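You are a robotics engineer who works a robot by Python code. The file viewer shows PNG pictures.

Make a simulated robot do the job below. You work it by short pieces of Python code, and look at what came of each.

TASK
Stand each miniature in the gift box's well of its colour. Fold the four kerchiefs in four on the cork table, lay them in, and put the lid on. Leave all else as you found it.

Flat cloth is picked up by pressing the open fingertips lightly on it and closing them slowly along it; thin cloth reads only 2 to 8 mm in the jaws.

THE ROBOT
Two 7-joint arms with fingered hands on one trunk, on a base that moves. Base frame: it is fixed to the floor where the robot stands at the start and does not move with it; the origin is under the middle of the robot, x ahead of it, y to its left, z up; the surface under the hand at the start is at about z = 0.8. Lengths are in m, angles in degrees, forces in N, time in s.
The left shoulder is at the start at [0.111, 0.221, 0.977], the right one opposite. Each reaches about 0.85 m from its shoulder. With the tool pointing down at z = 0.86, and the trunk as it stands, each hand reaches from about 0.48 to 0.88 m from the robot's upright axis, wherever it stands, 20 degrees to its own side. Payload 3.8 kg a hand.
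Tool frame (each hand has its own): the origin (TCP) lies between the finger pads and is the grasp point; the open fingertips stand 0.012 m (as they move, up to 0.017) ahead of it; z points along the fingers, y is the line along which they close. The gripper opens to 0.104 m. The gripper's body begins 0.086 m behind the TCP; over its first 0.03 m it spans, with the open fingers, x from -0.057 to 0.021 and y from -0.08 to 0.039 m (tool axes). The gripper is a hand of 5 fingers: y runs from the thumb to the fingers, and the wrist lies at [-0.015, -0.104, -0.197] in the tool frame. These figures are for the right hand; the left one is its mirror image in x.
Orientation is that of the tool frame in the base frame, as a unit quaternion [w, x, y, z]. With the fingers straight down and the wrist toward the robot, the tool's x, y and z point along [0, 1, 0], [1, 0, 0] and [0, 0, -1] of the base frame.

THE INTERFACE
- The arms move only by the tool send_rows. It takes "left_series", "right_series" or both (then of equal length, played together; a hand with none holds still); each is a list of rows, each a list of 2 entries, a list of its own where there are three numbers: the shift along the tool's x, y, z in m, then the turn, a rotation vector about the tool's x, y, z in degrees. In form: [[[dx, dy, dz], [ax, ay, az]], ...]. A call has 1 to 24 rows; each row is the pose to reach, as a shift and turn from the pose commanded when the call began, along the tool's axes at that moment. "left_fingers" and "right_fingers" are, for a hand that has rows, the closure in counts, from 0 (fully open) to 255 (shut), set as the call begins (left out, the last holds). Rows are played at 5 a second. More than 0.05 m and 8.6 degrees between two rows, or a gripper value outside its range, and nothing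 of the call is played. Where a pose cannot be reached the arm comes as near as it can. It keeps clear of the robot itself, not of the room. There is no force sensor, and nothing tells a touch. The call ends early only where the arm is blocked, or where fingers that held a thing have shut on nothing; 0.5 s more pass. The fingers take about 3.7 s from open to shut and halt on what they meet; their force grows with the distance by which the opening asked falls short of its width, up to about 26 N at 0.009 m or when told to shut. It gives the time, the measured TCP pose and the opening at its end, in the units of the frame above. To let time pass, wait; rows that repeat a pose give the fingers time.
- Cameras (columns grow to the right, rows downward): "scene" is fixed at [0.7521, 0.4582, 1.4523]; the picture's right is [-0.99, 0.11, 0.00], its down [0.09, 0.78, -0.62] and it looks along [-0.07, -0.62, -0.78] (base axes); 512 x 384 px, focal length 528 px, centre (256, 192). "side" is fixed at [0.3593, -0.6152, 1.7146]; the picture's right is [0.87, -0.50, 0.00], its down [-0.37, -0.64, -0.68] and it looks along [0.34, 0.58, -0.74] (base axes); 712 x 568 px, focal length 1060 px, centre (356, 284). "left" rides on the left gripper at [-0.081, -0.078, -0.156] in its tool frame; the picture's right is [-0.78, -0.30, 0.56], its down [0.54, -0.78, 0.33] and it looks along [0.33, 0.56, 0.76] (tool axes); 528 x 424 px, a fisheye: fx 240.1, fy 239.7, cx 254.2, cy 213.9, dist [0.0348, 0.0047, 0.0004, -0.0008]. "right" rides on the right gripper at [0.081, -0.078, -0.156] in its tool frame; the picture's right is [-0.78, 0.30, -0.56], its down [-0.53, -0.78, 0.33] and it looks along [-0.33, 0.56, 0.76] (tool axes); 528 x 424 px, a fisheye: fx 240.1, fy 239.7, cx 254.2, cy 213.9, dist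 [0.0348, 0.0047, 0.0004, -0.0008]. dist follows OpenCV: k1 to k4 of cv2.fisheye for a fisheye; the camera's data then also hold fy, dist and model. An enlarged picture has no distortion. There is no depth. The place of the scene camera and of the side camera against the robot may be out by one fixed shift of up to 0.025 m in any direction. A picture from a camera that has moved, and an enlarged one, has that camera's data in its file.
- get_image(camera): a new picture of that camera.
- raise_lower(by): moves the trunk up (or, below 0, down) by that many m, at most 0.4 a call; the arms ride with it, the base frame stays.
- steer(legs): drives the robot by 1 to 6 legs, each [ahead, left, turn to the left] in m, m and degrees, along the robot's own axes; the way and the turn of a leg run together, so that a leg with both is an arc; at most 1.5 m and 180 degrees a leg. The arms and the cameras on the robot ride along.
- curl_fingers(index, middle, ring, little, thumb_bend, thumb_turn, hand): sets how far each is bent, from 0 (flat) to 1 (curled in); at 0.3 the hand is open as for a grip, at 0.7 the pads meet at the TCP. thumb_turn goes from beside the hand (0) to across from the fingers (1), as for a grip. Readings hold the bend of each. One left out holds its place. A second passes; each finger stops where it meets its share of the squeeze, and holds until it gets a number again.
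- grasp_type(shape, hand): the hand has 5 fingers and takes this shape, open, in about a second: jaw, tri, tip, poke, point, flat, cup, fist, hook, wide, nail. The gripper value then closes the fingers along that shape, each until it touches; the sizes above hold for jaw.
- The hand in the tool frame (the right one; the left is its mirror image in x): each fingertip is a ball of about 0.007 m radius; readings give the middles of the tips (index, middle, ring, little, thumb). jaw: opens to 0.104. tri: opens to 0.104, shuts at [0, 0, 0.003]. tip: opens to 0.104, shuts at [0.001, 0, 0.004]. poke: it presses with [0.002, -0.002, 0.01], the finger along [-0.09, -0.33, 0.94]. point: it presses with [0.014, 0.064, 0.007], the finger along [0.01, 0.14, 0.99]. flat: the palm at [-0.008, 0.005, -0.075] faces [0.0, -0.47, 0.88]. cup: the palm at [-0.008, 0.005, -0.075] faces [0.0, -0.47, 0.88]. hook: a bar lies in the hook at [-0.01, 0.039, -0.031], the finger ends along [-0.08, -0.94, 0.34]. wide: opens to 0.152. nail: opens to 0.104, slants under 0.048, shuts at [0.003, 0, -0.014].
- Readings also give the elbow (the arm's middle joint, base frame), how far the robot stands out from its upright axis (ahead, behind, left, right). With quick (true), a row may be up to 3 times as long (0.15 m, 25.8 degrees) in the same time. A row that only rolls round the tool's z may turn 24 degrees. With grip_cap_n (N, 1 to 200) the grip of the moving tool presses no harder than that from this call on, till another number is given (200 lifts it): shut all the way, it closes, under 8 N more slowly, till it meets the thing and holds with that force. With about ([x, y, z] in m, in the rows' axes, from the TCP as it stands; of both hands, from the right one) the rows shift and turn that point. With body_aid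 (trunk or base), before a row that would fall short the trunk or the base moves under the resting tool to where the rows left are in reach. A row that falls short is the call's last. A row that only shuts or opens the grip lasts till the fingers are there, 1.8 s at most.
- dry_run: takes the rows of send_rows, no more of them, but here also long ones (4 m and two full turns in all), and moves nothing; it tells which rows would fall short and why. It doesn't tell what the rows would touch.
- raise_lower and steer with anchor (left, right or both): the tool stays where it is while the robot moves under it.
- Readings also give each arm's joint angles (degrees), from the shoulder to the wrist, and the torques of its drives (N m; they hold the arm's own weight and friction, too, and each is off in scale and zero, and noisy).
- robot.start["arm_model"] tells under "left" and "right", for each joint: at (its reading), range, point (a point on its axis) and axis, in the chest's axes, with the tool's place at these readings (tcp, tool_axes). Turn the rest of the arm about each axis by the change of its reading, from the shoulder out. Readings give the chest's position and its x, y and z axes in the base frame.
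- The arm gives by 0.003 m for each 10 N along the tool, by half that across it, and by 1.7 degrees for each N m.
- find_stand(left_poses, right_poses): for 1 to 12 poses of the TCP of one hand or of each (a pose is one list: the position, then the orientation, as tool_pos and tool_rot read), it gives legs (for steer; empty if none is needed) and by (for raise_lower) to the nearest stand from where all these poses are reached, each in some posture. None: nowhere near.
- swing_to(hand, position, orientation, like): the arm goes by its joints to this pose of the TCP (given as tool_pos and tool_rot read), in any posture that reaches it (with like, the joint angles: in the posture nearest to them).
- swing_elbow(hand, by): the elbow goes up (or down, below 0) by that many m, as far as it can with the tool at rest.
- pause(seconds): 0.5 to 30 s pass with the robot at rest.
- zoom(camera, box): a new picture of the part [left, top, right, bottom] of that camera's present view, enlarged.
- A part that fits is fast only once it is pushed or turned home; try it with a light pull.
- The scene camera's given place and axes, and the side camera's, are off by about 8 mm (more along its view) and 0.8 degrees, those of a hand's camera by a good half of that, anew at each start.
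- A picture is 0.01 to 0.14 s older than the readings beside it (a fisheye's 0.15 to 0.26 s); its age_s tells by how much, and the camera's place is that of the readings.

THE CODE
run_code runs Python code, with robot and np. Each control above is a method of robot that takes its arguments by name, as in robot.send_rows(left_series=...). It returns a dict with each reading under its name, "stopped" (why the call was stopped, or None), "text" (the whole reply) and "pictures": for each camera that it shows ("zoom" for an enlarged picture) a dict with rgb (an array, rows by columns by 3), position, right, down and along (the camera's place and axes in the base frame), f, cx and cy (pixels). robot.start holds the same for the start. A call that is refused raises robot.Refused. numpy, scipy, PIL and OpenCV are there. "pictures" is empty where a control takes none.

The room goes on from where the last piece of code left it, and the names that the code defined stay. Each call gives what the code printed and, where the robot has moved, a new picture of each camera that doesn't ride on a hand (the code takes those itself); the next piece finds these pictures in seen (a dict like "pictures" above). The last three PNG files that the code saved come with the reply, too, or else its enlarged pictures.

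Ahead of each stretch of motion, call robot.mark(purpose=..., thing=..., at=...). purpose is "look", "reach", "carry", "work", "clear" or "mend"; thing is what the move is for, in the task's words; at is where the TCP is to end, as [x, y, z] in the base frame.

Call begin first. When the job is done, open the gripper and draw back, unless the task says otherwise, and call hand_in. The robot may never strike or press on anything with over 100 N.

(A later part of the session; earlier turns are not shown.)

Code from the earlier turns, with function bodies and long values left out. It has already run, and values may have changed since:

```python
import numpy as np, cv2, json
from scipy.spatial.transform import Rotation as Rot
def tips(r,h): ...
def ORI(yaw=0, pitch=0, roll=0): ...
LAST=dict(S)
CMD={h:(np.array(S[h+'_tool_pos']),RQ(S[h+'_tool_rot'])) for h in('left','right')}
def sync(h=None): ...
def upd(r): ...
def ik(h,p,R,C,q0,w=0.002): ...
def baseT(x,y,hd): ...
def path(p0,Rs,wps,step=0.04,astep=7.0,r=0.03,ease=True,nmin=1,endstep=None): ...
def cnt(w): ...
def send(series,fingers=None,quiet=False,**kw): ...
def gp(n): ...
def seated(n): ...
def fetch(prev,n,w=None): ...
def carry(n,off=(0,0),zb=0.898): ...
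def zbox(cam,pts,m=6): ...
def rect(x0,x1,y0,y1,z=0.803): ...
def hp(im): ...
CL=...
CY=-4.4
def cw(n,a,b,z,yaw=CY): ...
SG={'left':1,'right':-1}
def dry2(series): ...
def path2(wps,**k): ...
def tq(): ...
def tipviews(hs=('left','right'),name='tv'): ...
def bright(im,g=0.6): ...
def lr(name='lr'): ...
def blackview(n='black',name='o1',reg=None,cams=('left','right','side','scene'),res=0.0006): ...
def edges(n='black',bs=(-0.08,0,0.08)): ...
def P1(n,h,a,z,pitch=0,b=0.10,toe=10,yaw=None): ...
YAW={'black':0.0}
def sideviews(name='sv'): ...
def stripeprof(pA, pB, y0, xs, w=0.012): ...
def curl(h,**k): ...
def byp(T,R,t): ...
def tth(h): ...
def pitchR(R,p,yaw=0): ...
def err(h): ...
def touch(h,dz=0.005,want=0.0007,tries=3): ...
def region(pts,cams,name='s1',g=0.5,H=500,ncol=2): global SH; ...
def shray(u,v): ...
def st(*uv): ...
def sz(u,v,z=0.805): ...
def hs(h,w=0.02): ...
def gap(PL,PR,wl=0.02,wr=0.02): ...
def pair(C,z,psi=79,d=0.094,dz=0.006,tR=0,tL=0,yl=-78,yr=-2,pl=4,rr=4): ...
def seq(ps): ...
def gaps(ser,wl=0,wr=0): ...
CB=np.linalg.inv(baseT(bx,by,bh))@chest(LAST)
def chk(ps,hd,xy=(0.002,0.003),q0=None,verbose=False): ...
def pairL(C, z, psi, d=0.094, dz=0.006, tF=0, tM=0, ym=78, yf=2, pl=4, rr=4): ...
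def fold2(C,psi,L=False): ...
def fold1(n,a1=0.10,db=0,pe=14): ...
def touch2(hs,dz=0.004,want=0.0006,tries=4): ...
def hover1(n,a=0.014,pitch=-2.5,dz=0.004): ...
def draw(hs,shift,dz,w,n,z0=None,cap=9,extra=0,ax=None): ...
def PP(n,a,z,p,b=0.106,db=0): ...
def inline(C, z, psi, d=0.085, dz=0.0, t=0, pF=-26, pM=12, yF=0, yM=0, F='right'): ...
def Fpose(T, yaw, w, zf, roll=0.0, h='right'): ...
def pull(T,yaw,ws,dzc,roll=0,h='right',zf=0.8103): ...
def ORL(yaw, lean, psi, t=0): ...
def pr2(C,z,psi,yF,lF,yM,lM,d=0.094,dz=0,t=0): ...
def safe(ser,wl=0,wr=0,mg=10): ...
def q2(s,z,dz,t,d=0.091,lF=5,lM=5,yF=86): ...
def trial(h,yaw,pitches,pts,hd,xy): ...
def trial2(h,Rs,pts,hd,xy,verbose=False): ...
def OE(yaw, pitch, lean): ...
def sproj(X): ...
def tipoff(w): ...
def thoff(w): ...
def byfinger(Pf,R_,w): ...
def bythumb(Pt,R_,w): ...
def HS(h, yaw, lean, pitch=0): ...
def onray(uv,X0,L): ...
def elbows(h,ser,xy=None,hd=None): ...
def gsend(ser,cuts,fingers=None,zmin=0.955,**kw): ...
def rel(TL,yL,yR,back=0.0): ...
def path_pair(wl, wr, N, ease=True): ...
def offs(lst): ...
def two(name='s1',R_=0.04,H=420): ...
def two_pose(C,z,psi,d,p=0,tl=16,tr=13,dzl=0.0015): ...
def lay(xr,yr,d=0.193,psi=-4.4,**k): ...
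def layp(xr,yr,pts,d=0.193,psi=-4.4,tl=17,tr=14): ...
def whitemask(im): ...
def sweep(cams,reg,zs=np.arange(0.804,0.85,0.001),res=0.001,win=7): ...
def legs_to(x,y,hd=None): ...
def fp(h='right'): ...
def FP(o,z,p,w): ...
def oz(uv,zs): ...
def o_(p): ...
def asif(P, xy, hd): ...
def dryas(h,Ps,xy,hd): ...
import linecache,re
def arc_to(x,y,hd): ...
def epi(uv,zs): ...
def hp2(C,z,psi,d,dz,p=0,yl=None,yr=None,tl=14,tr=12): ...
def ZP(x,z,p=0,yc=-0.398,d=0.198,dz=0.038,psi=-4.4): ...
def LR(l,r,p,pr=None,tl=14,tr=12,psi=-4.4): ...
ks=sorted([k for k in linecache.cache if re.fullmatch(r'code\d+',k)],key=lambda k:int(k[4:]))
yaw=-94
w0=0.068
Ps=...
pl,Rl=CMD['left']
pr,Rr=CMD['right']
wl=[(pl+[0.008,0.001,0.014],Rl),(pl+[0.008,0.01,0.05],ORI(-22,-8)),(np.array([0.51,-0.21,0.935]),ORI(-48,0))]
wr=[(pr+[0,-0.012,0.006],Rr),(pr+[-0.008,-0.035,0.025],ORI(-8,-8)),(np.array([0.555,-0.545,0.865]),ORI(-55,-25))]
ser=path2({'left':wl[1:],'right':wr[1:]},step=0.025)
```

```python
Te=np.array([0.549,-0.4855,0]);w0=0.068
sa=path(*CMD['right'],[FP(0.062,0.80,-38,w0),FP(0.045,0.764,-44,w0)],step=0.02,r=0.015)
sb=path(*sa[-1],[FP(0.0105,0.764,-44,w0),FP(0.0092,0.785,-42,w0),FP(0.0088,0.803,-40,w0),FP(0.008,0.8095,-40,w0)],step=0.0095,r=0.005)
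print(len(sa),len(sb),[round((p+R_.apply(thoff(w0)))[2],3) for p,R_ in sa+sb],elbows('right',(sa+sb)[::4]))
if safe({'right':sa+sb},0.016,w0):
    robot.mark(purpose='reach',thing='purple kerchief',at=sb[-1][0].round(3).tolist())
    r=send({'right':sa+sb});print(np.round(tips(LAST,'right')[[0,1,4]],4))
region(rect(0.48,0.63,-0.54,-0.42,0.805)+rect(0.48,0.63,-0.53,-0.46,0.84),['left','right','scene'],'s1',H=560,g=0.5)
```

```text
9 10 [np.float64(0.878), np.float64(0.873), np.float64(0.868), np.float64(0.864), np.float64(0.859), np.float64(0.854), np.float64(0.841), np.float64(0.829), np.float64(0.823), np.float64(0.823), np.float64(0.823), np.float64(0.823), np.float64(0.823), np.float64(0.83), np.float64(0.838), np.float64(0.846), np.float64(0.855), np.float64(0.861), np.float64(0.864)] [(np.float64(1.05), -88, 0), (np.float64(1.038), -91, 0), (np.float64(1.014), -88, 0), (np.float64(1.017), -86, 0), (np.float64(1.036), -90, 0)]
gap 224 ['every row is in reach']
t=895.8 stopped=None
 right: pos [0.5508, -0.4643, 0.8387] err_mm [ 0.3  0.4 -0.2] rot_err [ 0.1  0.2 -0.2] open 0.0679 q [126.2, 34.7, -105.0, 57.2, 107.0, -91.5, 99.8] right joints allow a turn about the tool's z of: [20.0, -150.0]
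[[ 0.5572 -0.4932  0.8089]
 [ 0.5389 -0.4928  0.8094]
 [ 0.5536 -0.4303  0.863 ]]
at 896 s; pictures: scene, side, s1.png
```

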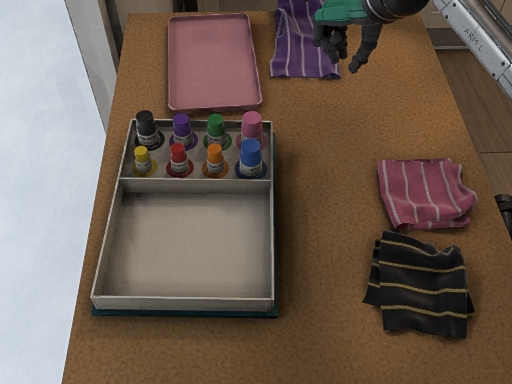

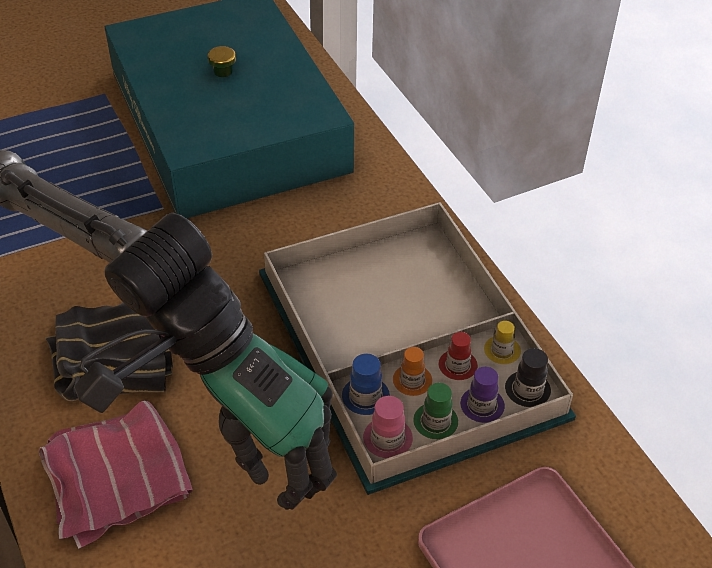

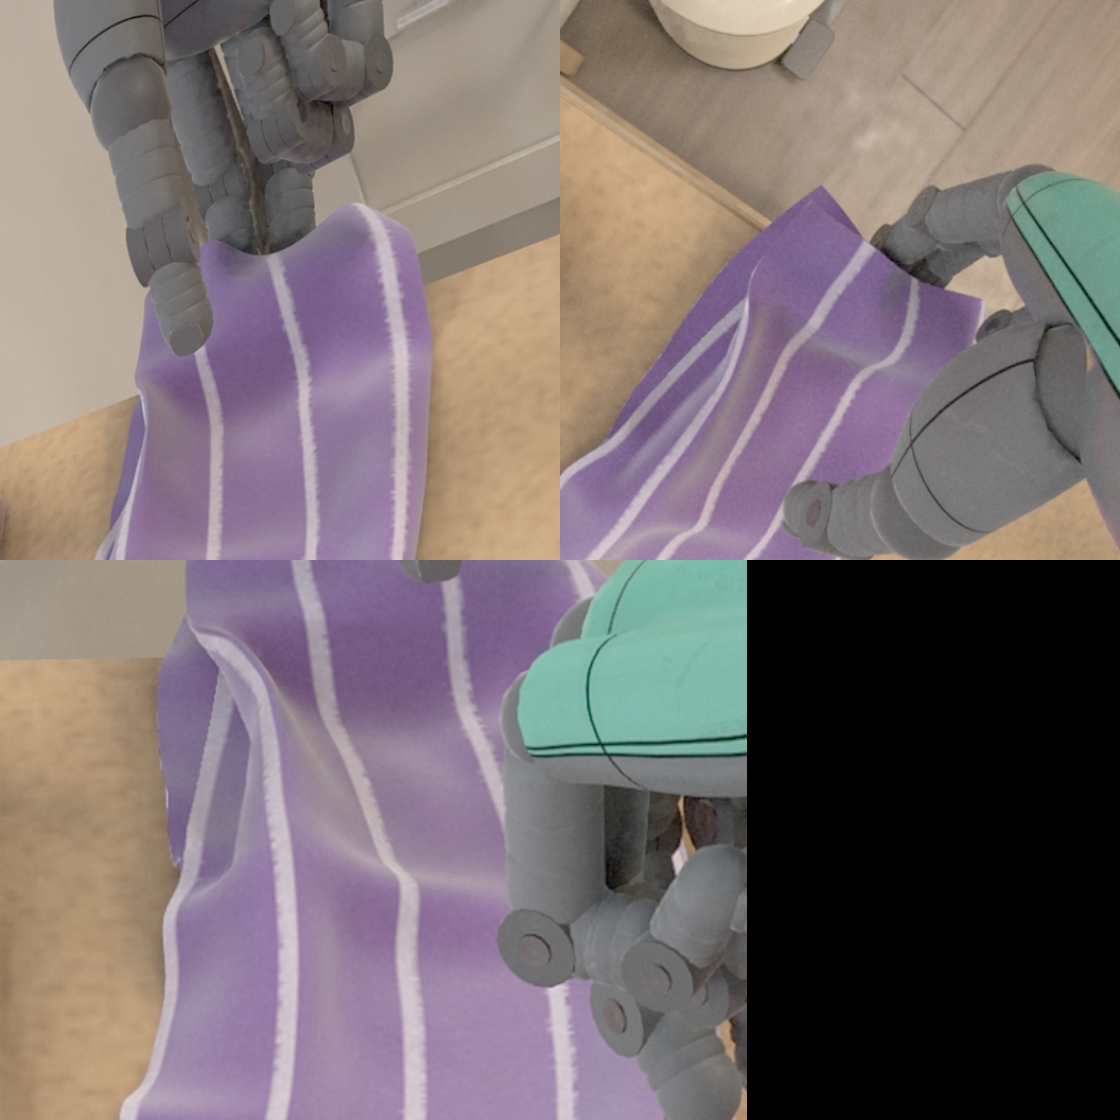

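```python
N=12
rows=[FP(0.008-0.0045*k/N,0.8095+0.0065*k/N,-40+10*k/N,w0+(0.002-w0)*k/N) for k in range(1,N+1)];rows+=[rows[-1]]
r=send({'right':rows},{'right':255},quiet=True,grip_cap_n=14);print(r['stopped'],LAST['right_opening'],np.round(tips(LAST,'right')[[0,1,4]],4))
robot.mark(purpose='work',thing='purple kerchief',at=[0.556,-0.425,0.836])
sr=path(*CMD['right'],[FP(0.018,0.858,-23,0)],step=0.012)
r=send({'right':sr},quiet=True);print(r['stopped'],CMD['right'][0])
region(rect(0.48,0.63,-0.54,-0.38,0.805)+rect(0.48,0.63,-0.53,-0.46,0.88),['left','right','scene'],'s1',H=560,g=0.5)
```

```text
None 0.0 [[ 0.5583 -0.4861  0.8177]
 [ 0.5388 -0.4822  0.8169]
 [ 0.5504 -0.4739  0.8247]]
None [ 0.5481 -0.4986  0.8644]
at 901 s; pictures: scene, side, s1.png
```

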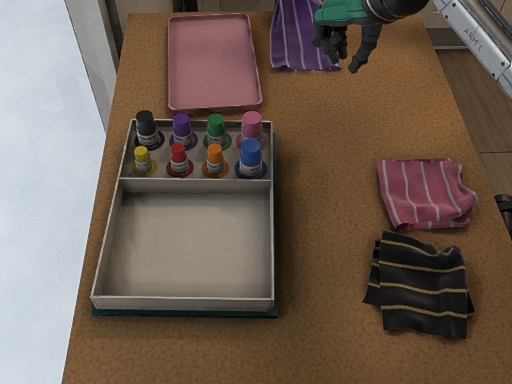

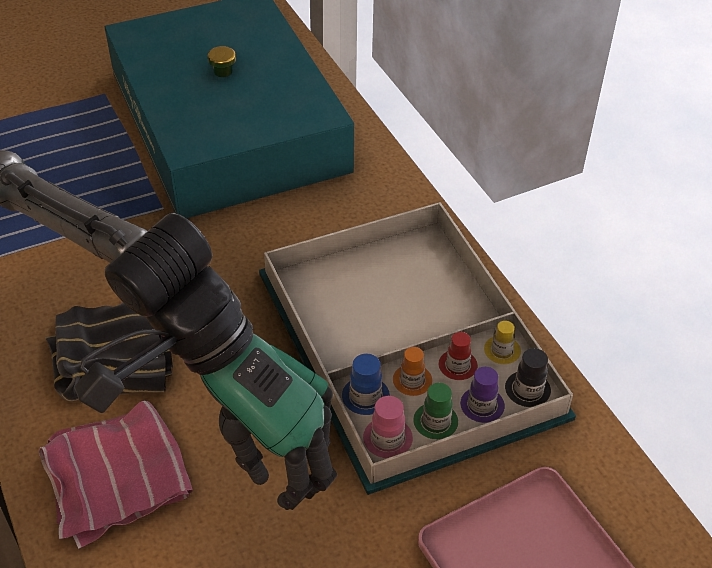

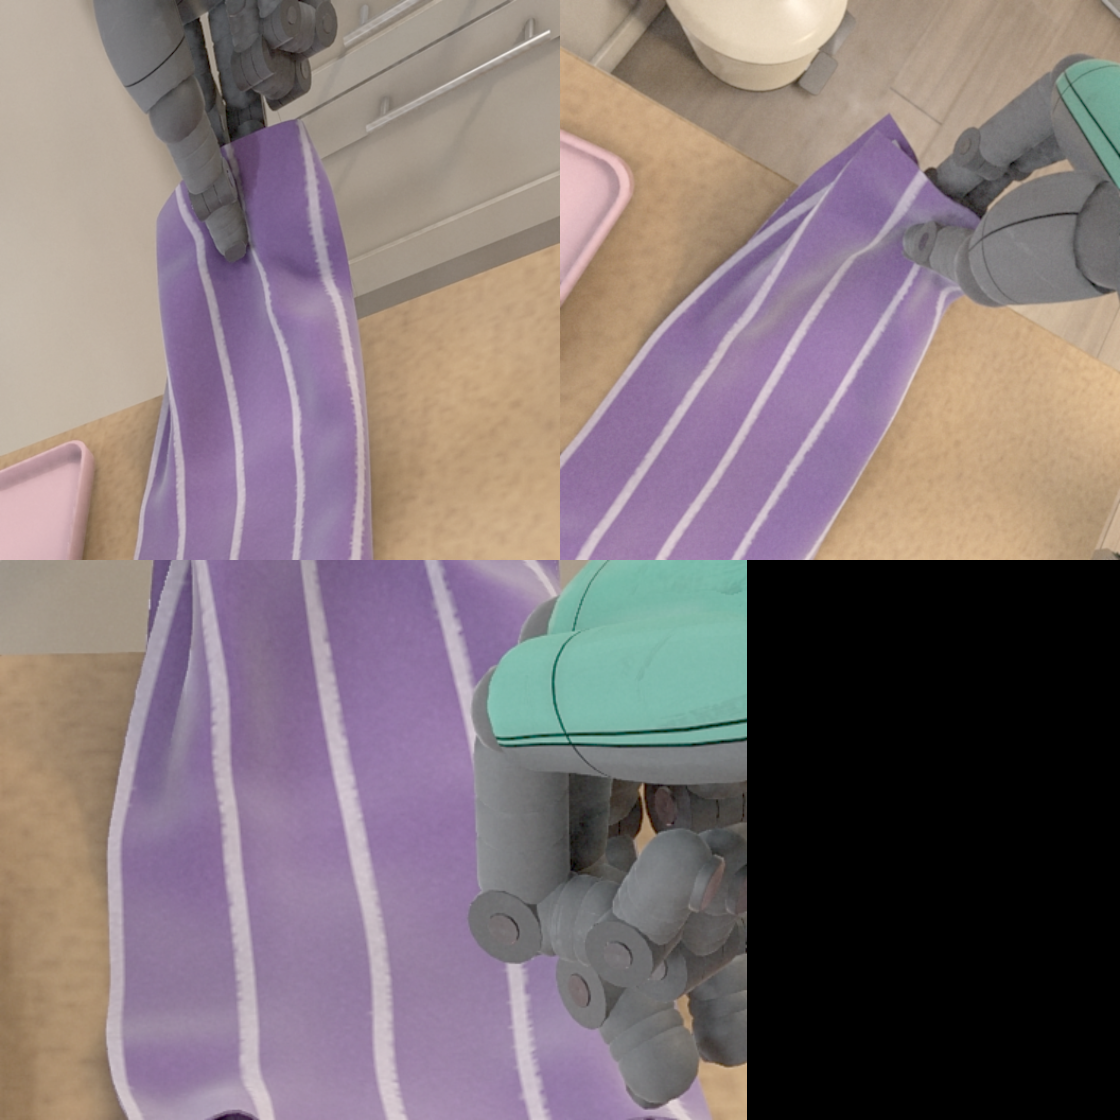

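```python
sr=path(*CMD['right'],[(np.array([0.546,-0.590,0.864]),ORI(yaw,-16,0))],step=0.018)
if safe({'right':sr},0.02,0):
    r=send({'right':sr})
blackview('purple','o1',reg=(0.46,0.68,-0.60,-0.33),cams=('scene','left','right'),res=0.0005)
```

```text
gap 244 ['every row is in reach']
t=902.5 stopped=None
 right: pos [0.5459, -0.5903, 0.8634] err_mm [-0.1 -0.3 -0.6] rot_err [-0.1  0.  -0.2] open 0.0 q [130.7, 32.0, -113.0, 48.2, 89.3, -93.0, 91.0] right joints allow a turn about the tool's z of: [10.0, -130.0]
at 903 s; pictures: scene, side, o1.png
```

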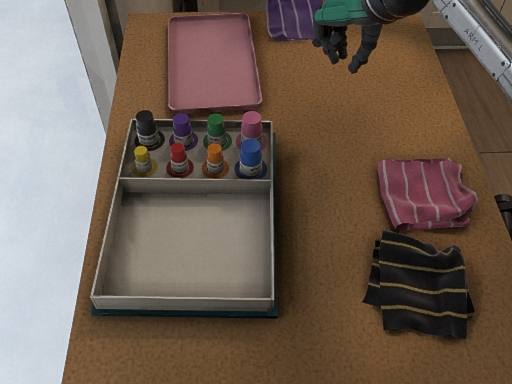

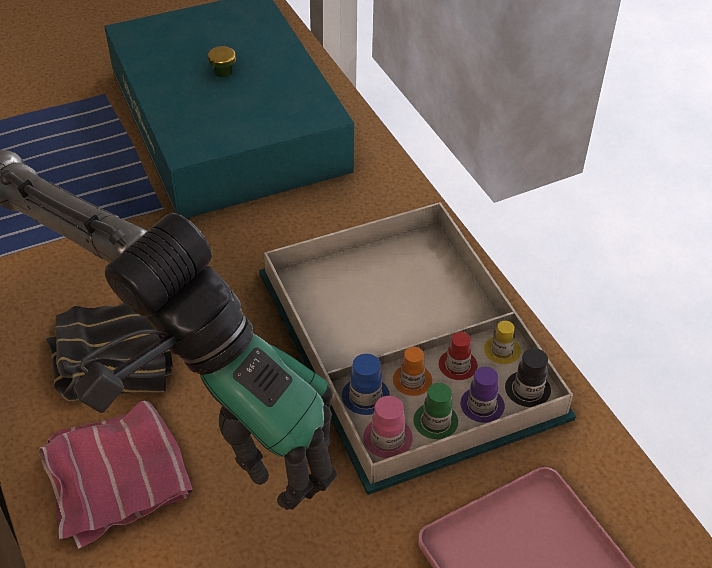

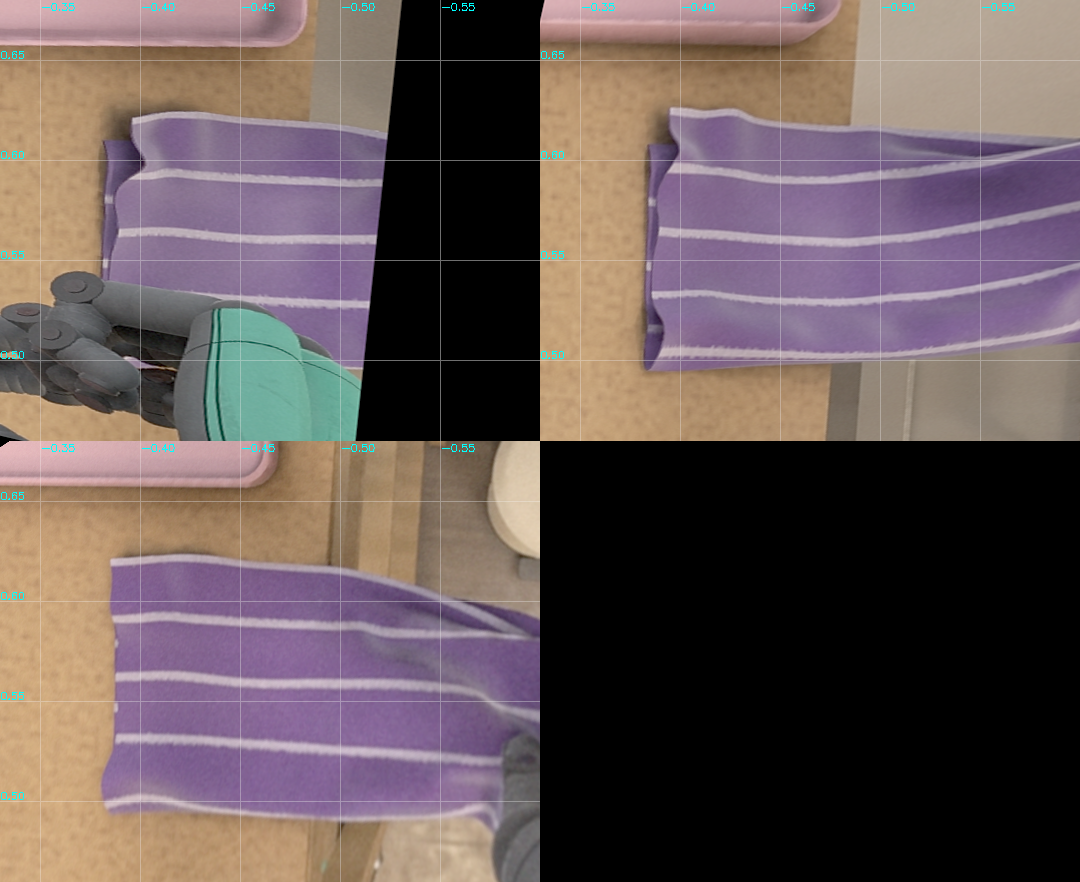

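```python
wp=[(np.array([0.545,-0.560,0.892]),ORI(-93,-6,0)),(np.array([0.544,-0.515,0.900]),ORI(-92,6,0)),(np.array([0.543,-0.470,0.874]),ORI(-91,17,0)),(np.array([0.542,-0.424,0.840]),ORI(-91,25,0))]
sr=path(*CMD['right'],wp,step=0.016,r=0.02)
print(elbows('right',sr[::3]),elbows('right',sr)[-1])
if safe({'right':sr},0.02,0):
    r=send({'right':sr})
blackview('purple','o1',reg=(0.46,0.68,-0.56,-0.33),cams=('scene','left','right'),res=0.0005)
region(rect(0.48,0.63,-0.53,-0.37,0.805)+rect(0.48,0.63,-0.5,-0.39,0.85),['left','right','scene'],'s1',H=500,g=0.5)
```

```text
[(np.float64(1.062), -93, 0), (np.float64(1.085), -97, 0), (np.float64(1.094), -102, 0), (np.float64(1.088), -105, 0), (np.float64(1.075), -109, 0)] (np.float64(1.073), -109, 0)
gap -5 ['every row is in reach']
at 903 s; pictures: scene, side, o1.png, s1.png
```

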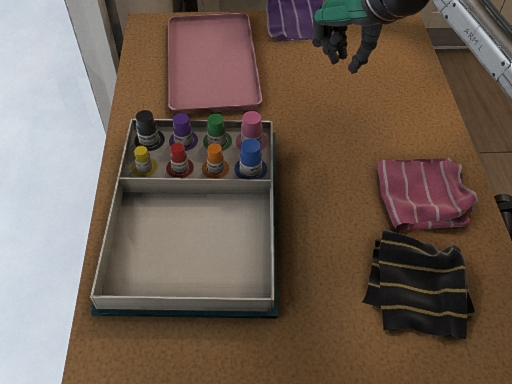

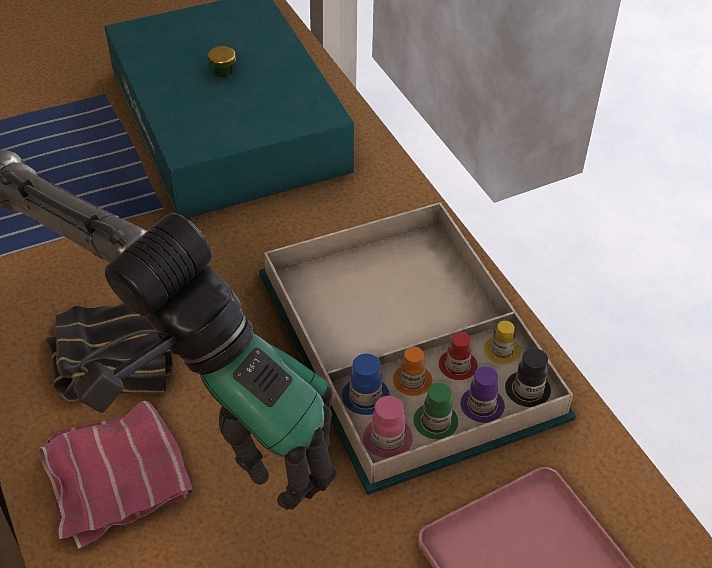

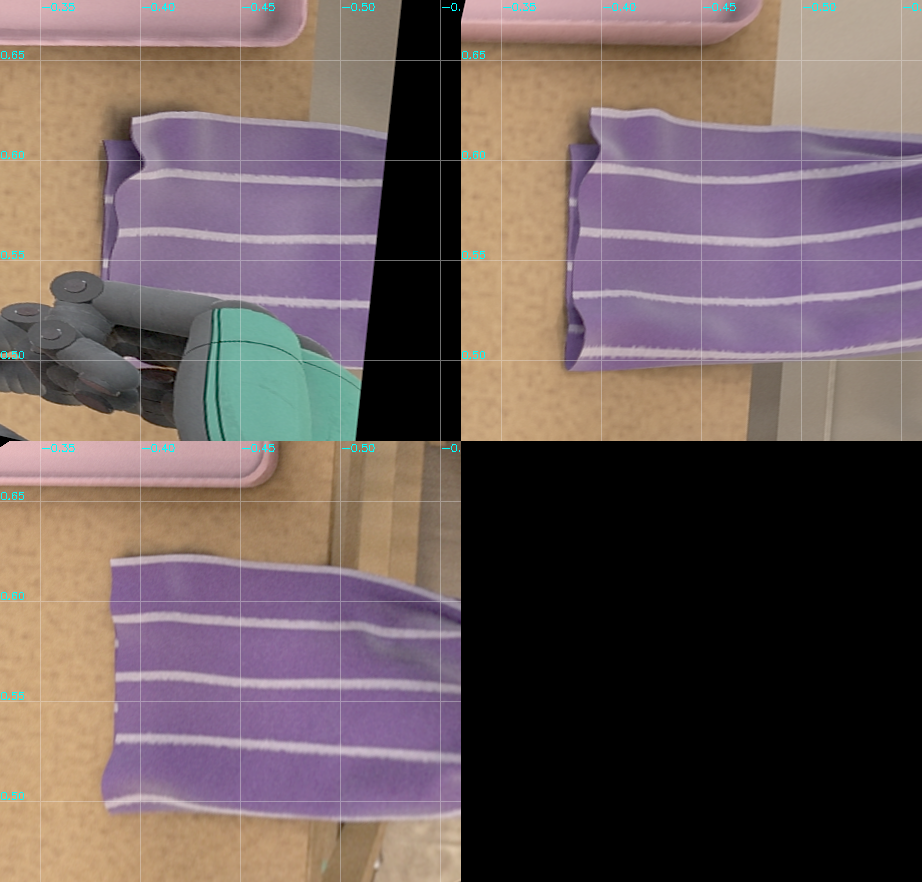

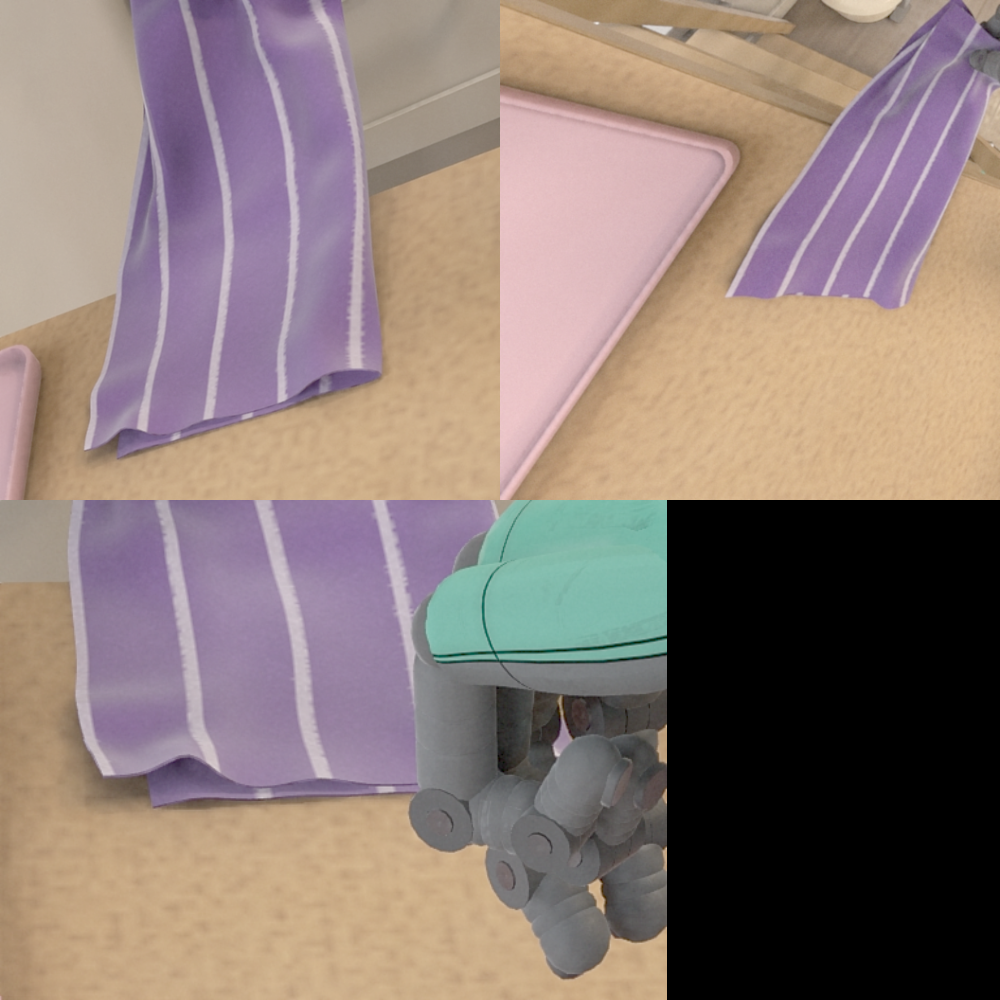

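```python
sl=path(*CMD['left'],[(np.array([0.47,-0.03,0.945]),ORI(-52,0))],step=0.02)
ser={'left':sl,'right':sr}
if safe(ser,0.02,0):
    r=send(ser)
blackview('purple','o1',reg=(0.46,0.68,-0.56,-0.33),cams=('scene','left','right'),res=0.0005)
region(rect(0.48,0.63,-0.53,-0.37,0.805)+rect(0.48,0.63,-0.5,-0.39,0.85),['left','right','scene'],'s1',H=500,g=0.5)
```

```text
gap 123 ['every row is in reach']
t=905.8 stopped=None
 left: pos [0.4698, -0.0298, 0.9445] err_mm [-0.2  0.2 -0.5] rot_err [ 0.2 -0.2 -0.2] open 0.0168 q [137.1, 71.7, -87.9, 124.2, 100.5, -72.3, 19.4]
 right: pos [0.5424, -0.4243, 0.8397] err_mm [ 0.4 -0.3 -0.3] rot_err [0.2 0.1 0. ] open 0.0 q [132.6, 10.1, -124.1, 73.5, 72.5, -109.5, 126.9] left joints allow a turn about the tool's z of: [170.0, -170.0] right joints allow a turn about the tool's z of: [40.0, -210.0]
at 906 s; pictures: scene, side, o1.png, s1.png
```

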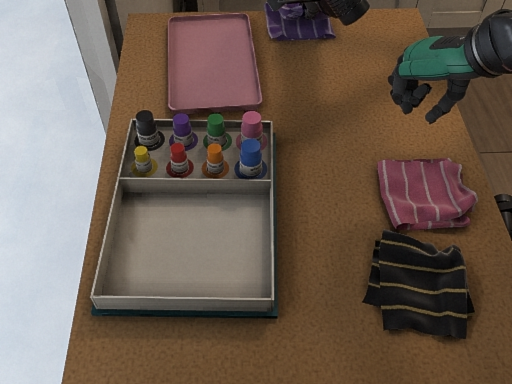

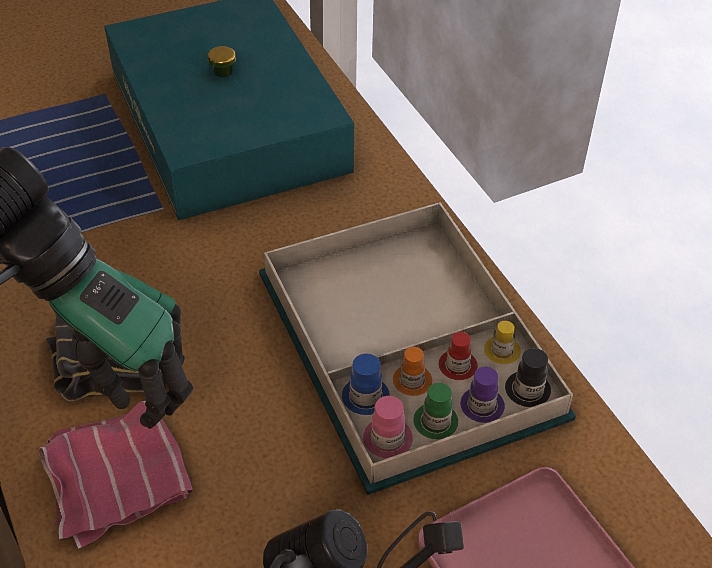

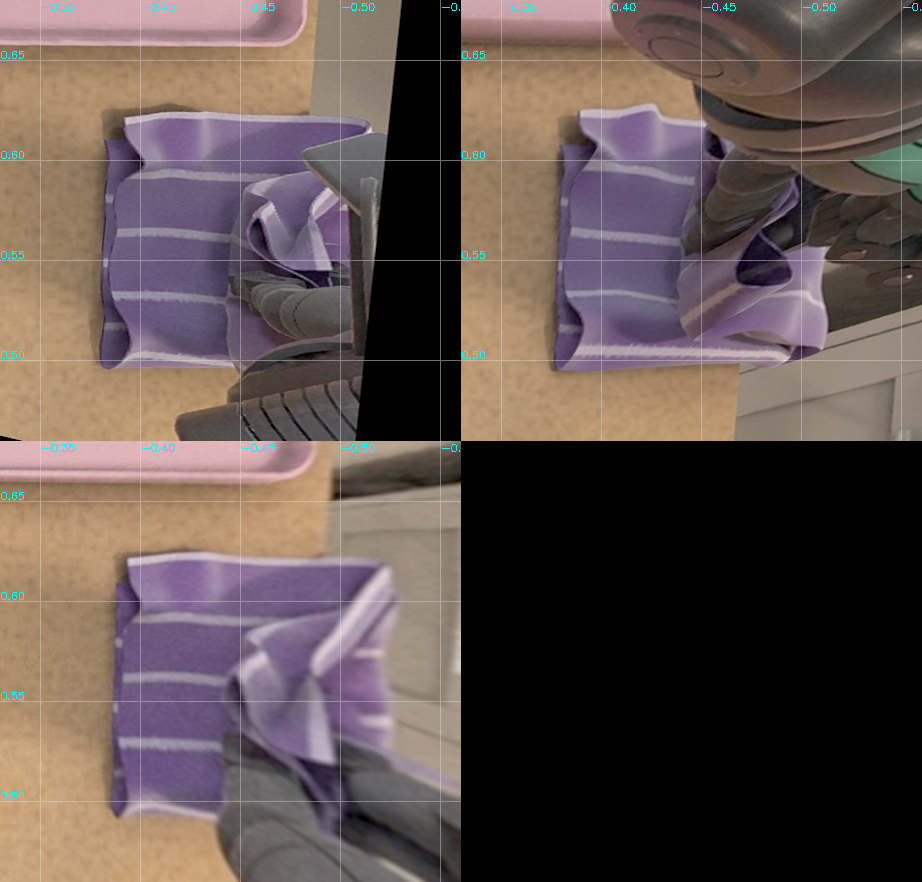

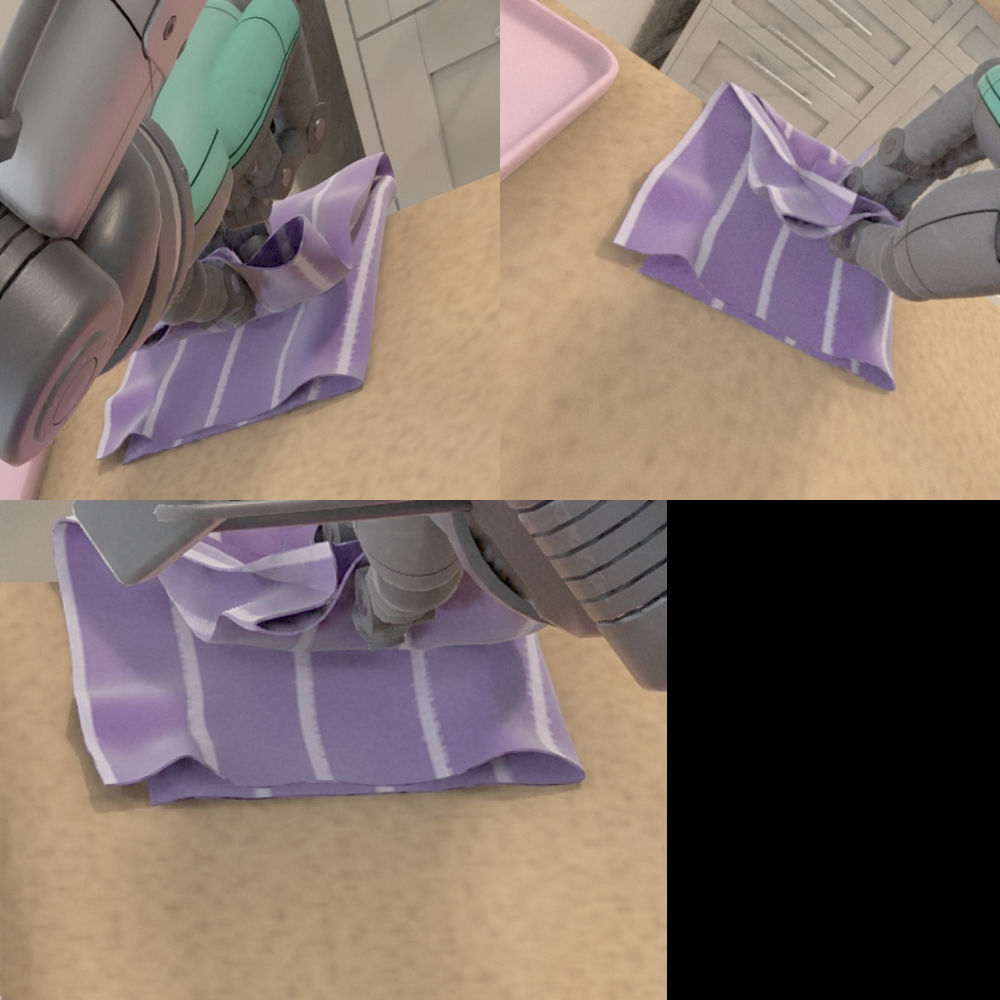

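```python
Rt=ORI(-78,26,0)
sr=[(np.array([0.5425,-0.418,0.838]),ORI(-86,25.5,0)),(np.array([0.543,-0.412,0.8365]),ORI(-81,26,0)),(np.array([0.543,-0.409,0.8355]),Rt)]
s2=[(np.array([0.543+dx,y,z]),Rt) for dx,y,z in ((0,-0.407,0.8365),(0.0005,-0.403,0.838),(0.001,-0.397,0.8395),(0.002,-0.389,0.8405),(0.003,-0.381,0.8405),(0.004,-0.375,0.8405))]
if safe({'right':sr+s2},0.02,0.015):
    send({'right':sr},quiet=True)
    robot.mark(purpose='clear',thing='purple kerchief',at=s2[-1][0].round(3).tolist())
    r=send({'right':s2},{'right':cnt(0.014)})
region(rect(0.48,0.63,-0.53,-0.36,0.805)+rect(0.48,0.63,-0.5,-0.39,0.85),['left','right','scene'],'s1',H=560,g=0.5)
```

```text
gap 75 ['every row is in reach']
t=908.5 stopped=None
 right: pos [0.5469, -0.3754, 0.8404] err_mm [-0.1 -0.4 -0.1] rot_err [-0.   0.1  0.1] open 0.0164 q [135.2, 8.9, -123.1, 82.9, 69.1, -105.7, 126.6] right joints allow a turn about the tool's z of: [60.0, -220.0]
at 909 s; pictures: scene, side, s1.png
```

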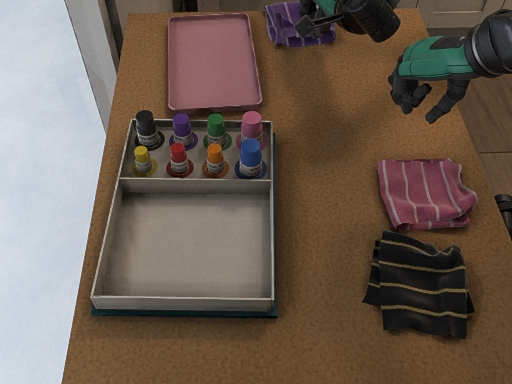

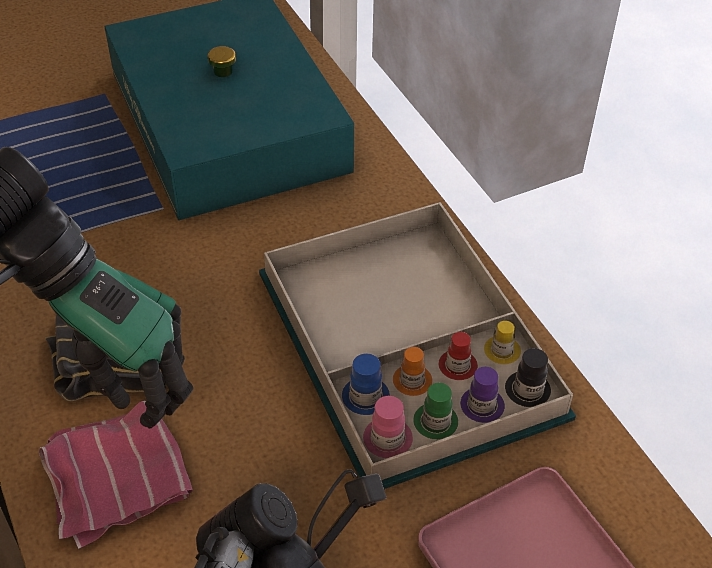

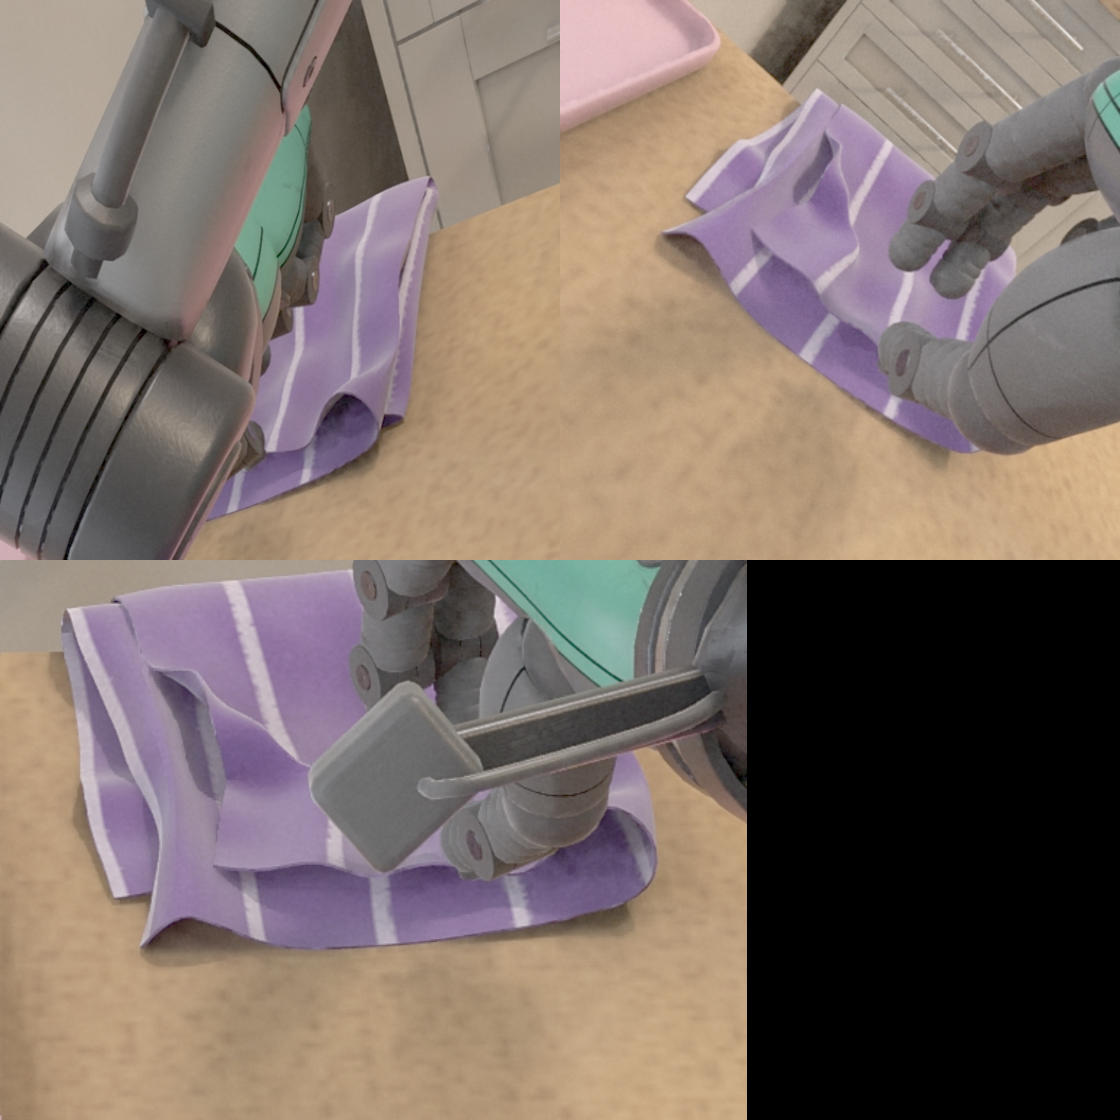

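```python
sr=path(*CMD['right'],[(np.array([0.546,-0.368,0.865]),ORI(-74,20,0)),(np.array([0.52,-0.33,0.925]),ORI(-35,0,0))],step=0.02)
if safe({'right':sr},0.02,0.015):
    robot.mark(purpose='clear',thing='purple kerchief',at=[0.52,-0.33,0.925])
    send({'right':sr},quiet=True)
blackview('purple','o1',reg=(0.46,0.68,-0.56,-0.33),cams=('scene','left','right'),res=0.0005)
region(rect(0.48,0.63,-0.53,-0.36,0.805)+rect(0.48,0.63,-0.5,-0.39,0.83),['left','right','scene'],'s1',H=560,g=0.5)
```

```text
gap 77 ['every row is in reach']
at 911 s; pictures: scene, side, o1.png, s1.png
```

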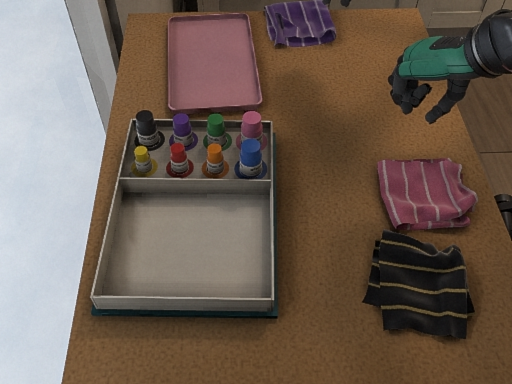

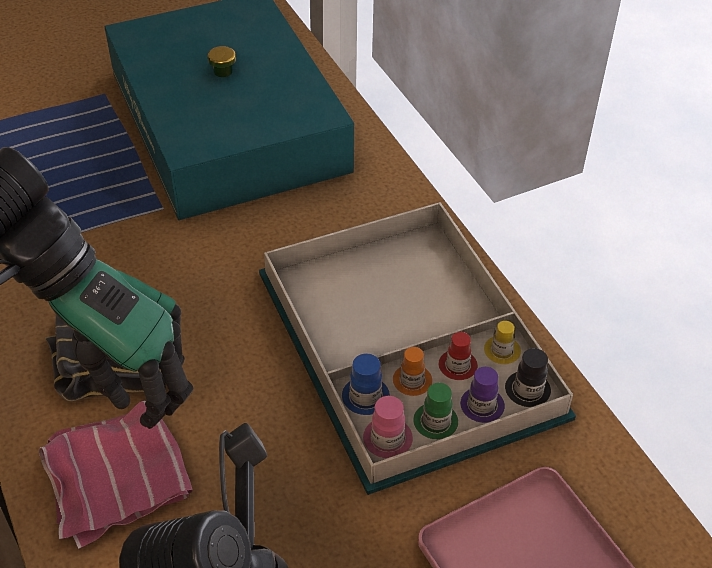

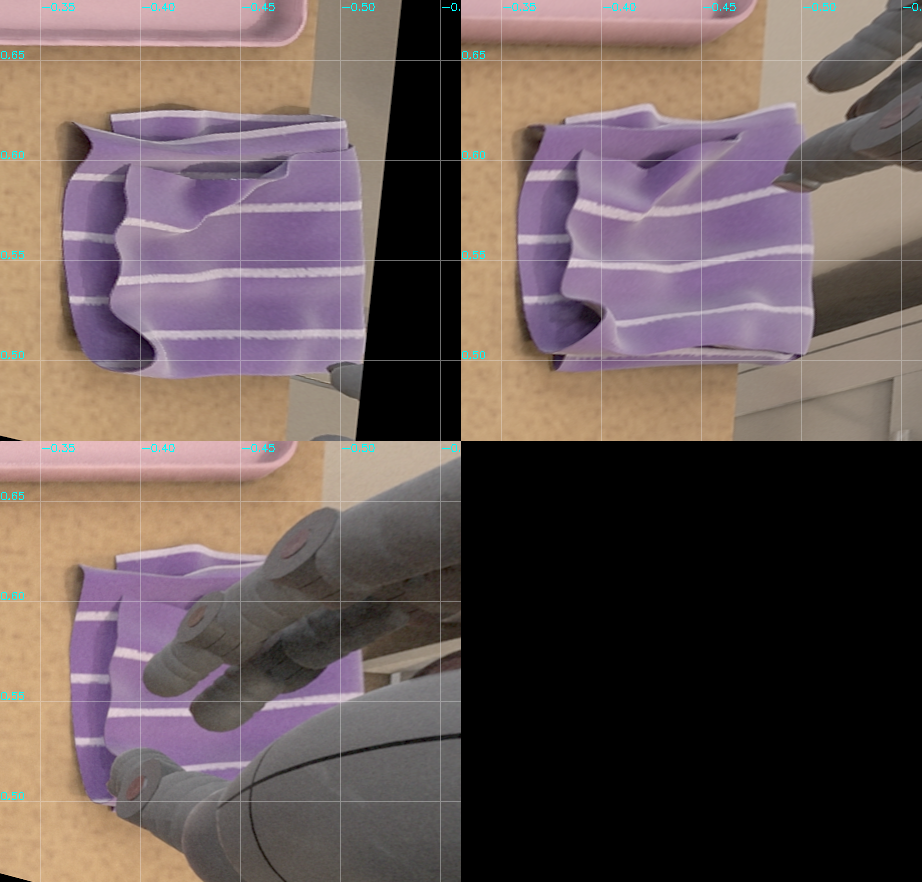

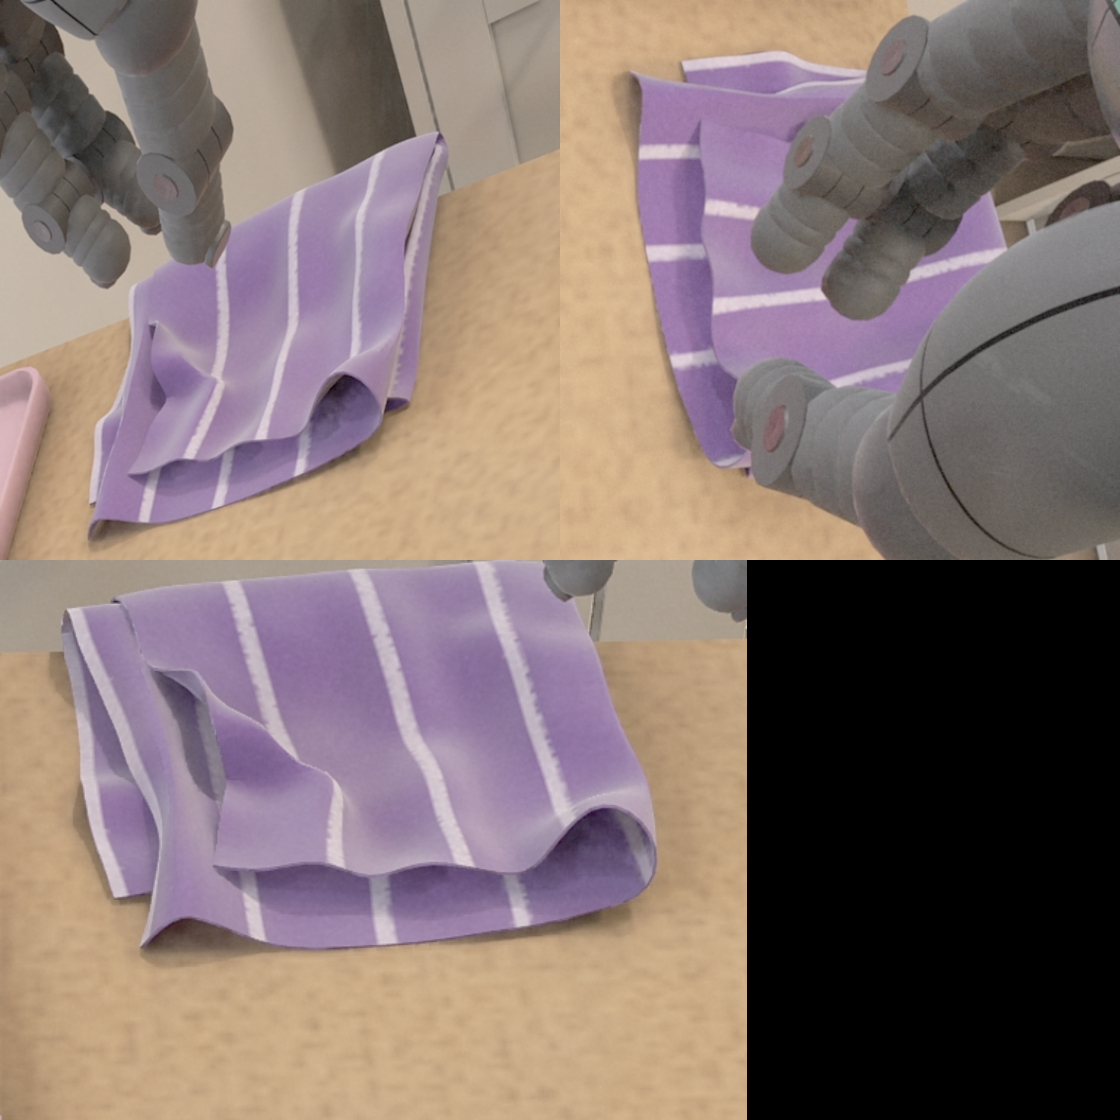

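```python
print(CL,YAW,CY)
blackview('blue','o1',reg=(0.36,0.70,0.30,0.66),cams=('side','scene'),res=0.0006)
ps=[PP('blue',0.009,0.85,-2),PP('blue',0.009,0.814,-2),PP('blue',-0.012,0.814,-2),PP('blue',-0.012,0.95,0)]
def trialpair(ps,hd,xy):
    o=[]
    for h in SG:
        q=np.array(LAST[h+'_joint angles'],float);C=baseT(xy[0],xy[1],hd)@CB
        P0=asif_inv(CMD[h],xy,hd)
        for P in path(*P0,[ps[0][h]]): q,e,a=ik(h,P[0],P[1],C,q)
        pp=[{h:P} for P in [ps[0][h]]+path(*ps[0][h],[p[h] for p in ps[1:]])]
        o.append(chk(pp,hd,xy,q0={h:q}))
    return ' | '.join(o)
def asif_inv(P,xy,hd):
    x0,y0,h0=LAST['robot x, y, heading'];Rd=Rot.from_euler('z',hd-h0,degrees=True)
    return (np.array([xy[0],xy[1],0])+Rd.apply(np.array(P[0],float)-[x0,y0,0]),Rd*P[1])
for xy,hd in [((-0.03,0.0),30),((-0.03,0.0),40),((-0.03,0.03),35),((-0.04,0.05),30),((-0.04,0.05),40),((-0.05,0.08),35),((-0.02,0.05),20)]:
    print(xy,hd,trialpair(ps,hd,xy))
print(LAST['stands out'],LAST['robot x, y, heading'])
```

```text
{'black': array([0.494, 0.211]), 'purple': (0.51, -0.22), 'pink': (0.42, -0.375), 'blue': array([0.519 , 0.4785])} {'black': 0.0, 'pink': -19.0} -4.4
scene 387 is not a number from 0 to 384
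(-0.03, 0.0) 30 l: err 10.3 margin (1, 'j4') elbow 3-11 | r: err 0.0 margin (21, 'j2') elbow 63-71
(-0.03, 0.0) 40 l: err 33.8 margin (9, 'j4') elbow 11-11 | r: err 0.0 margin (23, 'j6') elbow 78-85
(-0.03, 0.03) 35 l: err 10.3 margin (1, 'j4') elbow 3-11 | r: err 0.0 margin (24, 'j6') elbow 80-87
(-0.04, 0.05) 30 l: err 0.0 margin (36, 'j4') elbow 38-50 | r: err 0.0 margin (26, 'j6') elbow 77-84
(-0.04, 0.05) 40 l: err 17.7 margin (9, 'j4') elbow 11-11 | r: err 0.0 margin (23, 'j1') elbow 90-97
(-0.05, 0.08) 35 l: err 0.0 margin (24, 'j4') elbow 26-43 | r: err 0.0 margin (24, 'j1') elbow 90-96
(-0.02, 0.05) 20 l: err 0.0 margin (41, 'j1') elbow 65-72 | r: err 0.0 margin (16, 'j2') elbow 65-73
[0.66, 0.36, 0.56, 0.43] [-0.0431, -0.065, -15.6]
at 911 s; pictures: o1.png
```

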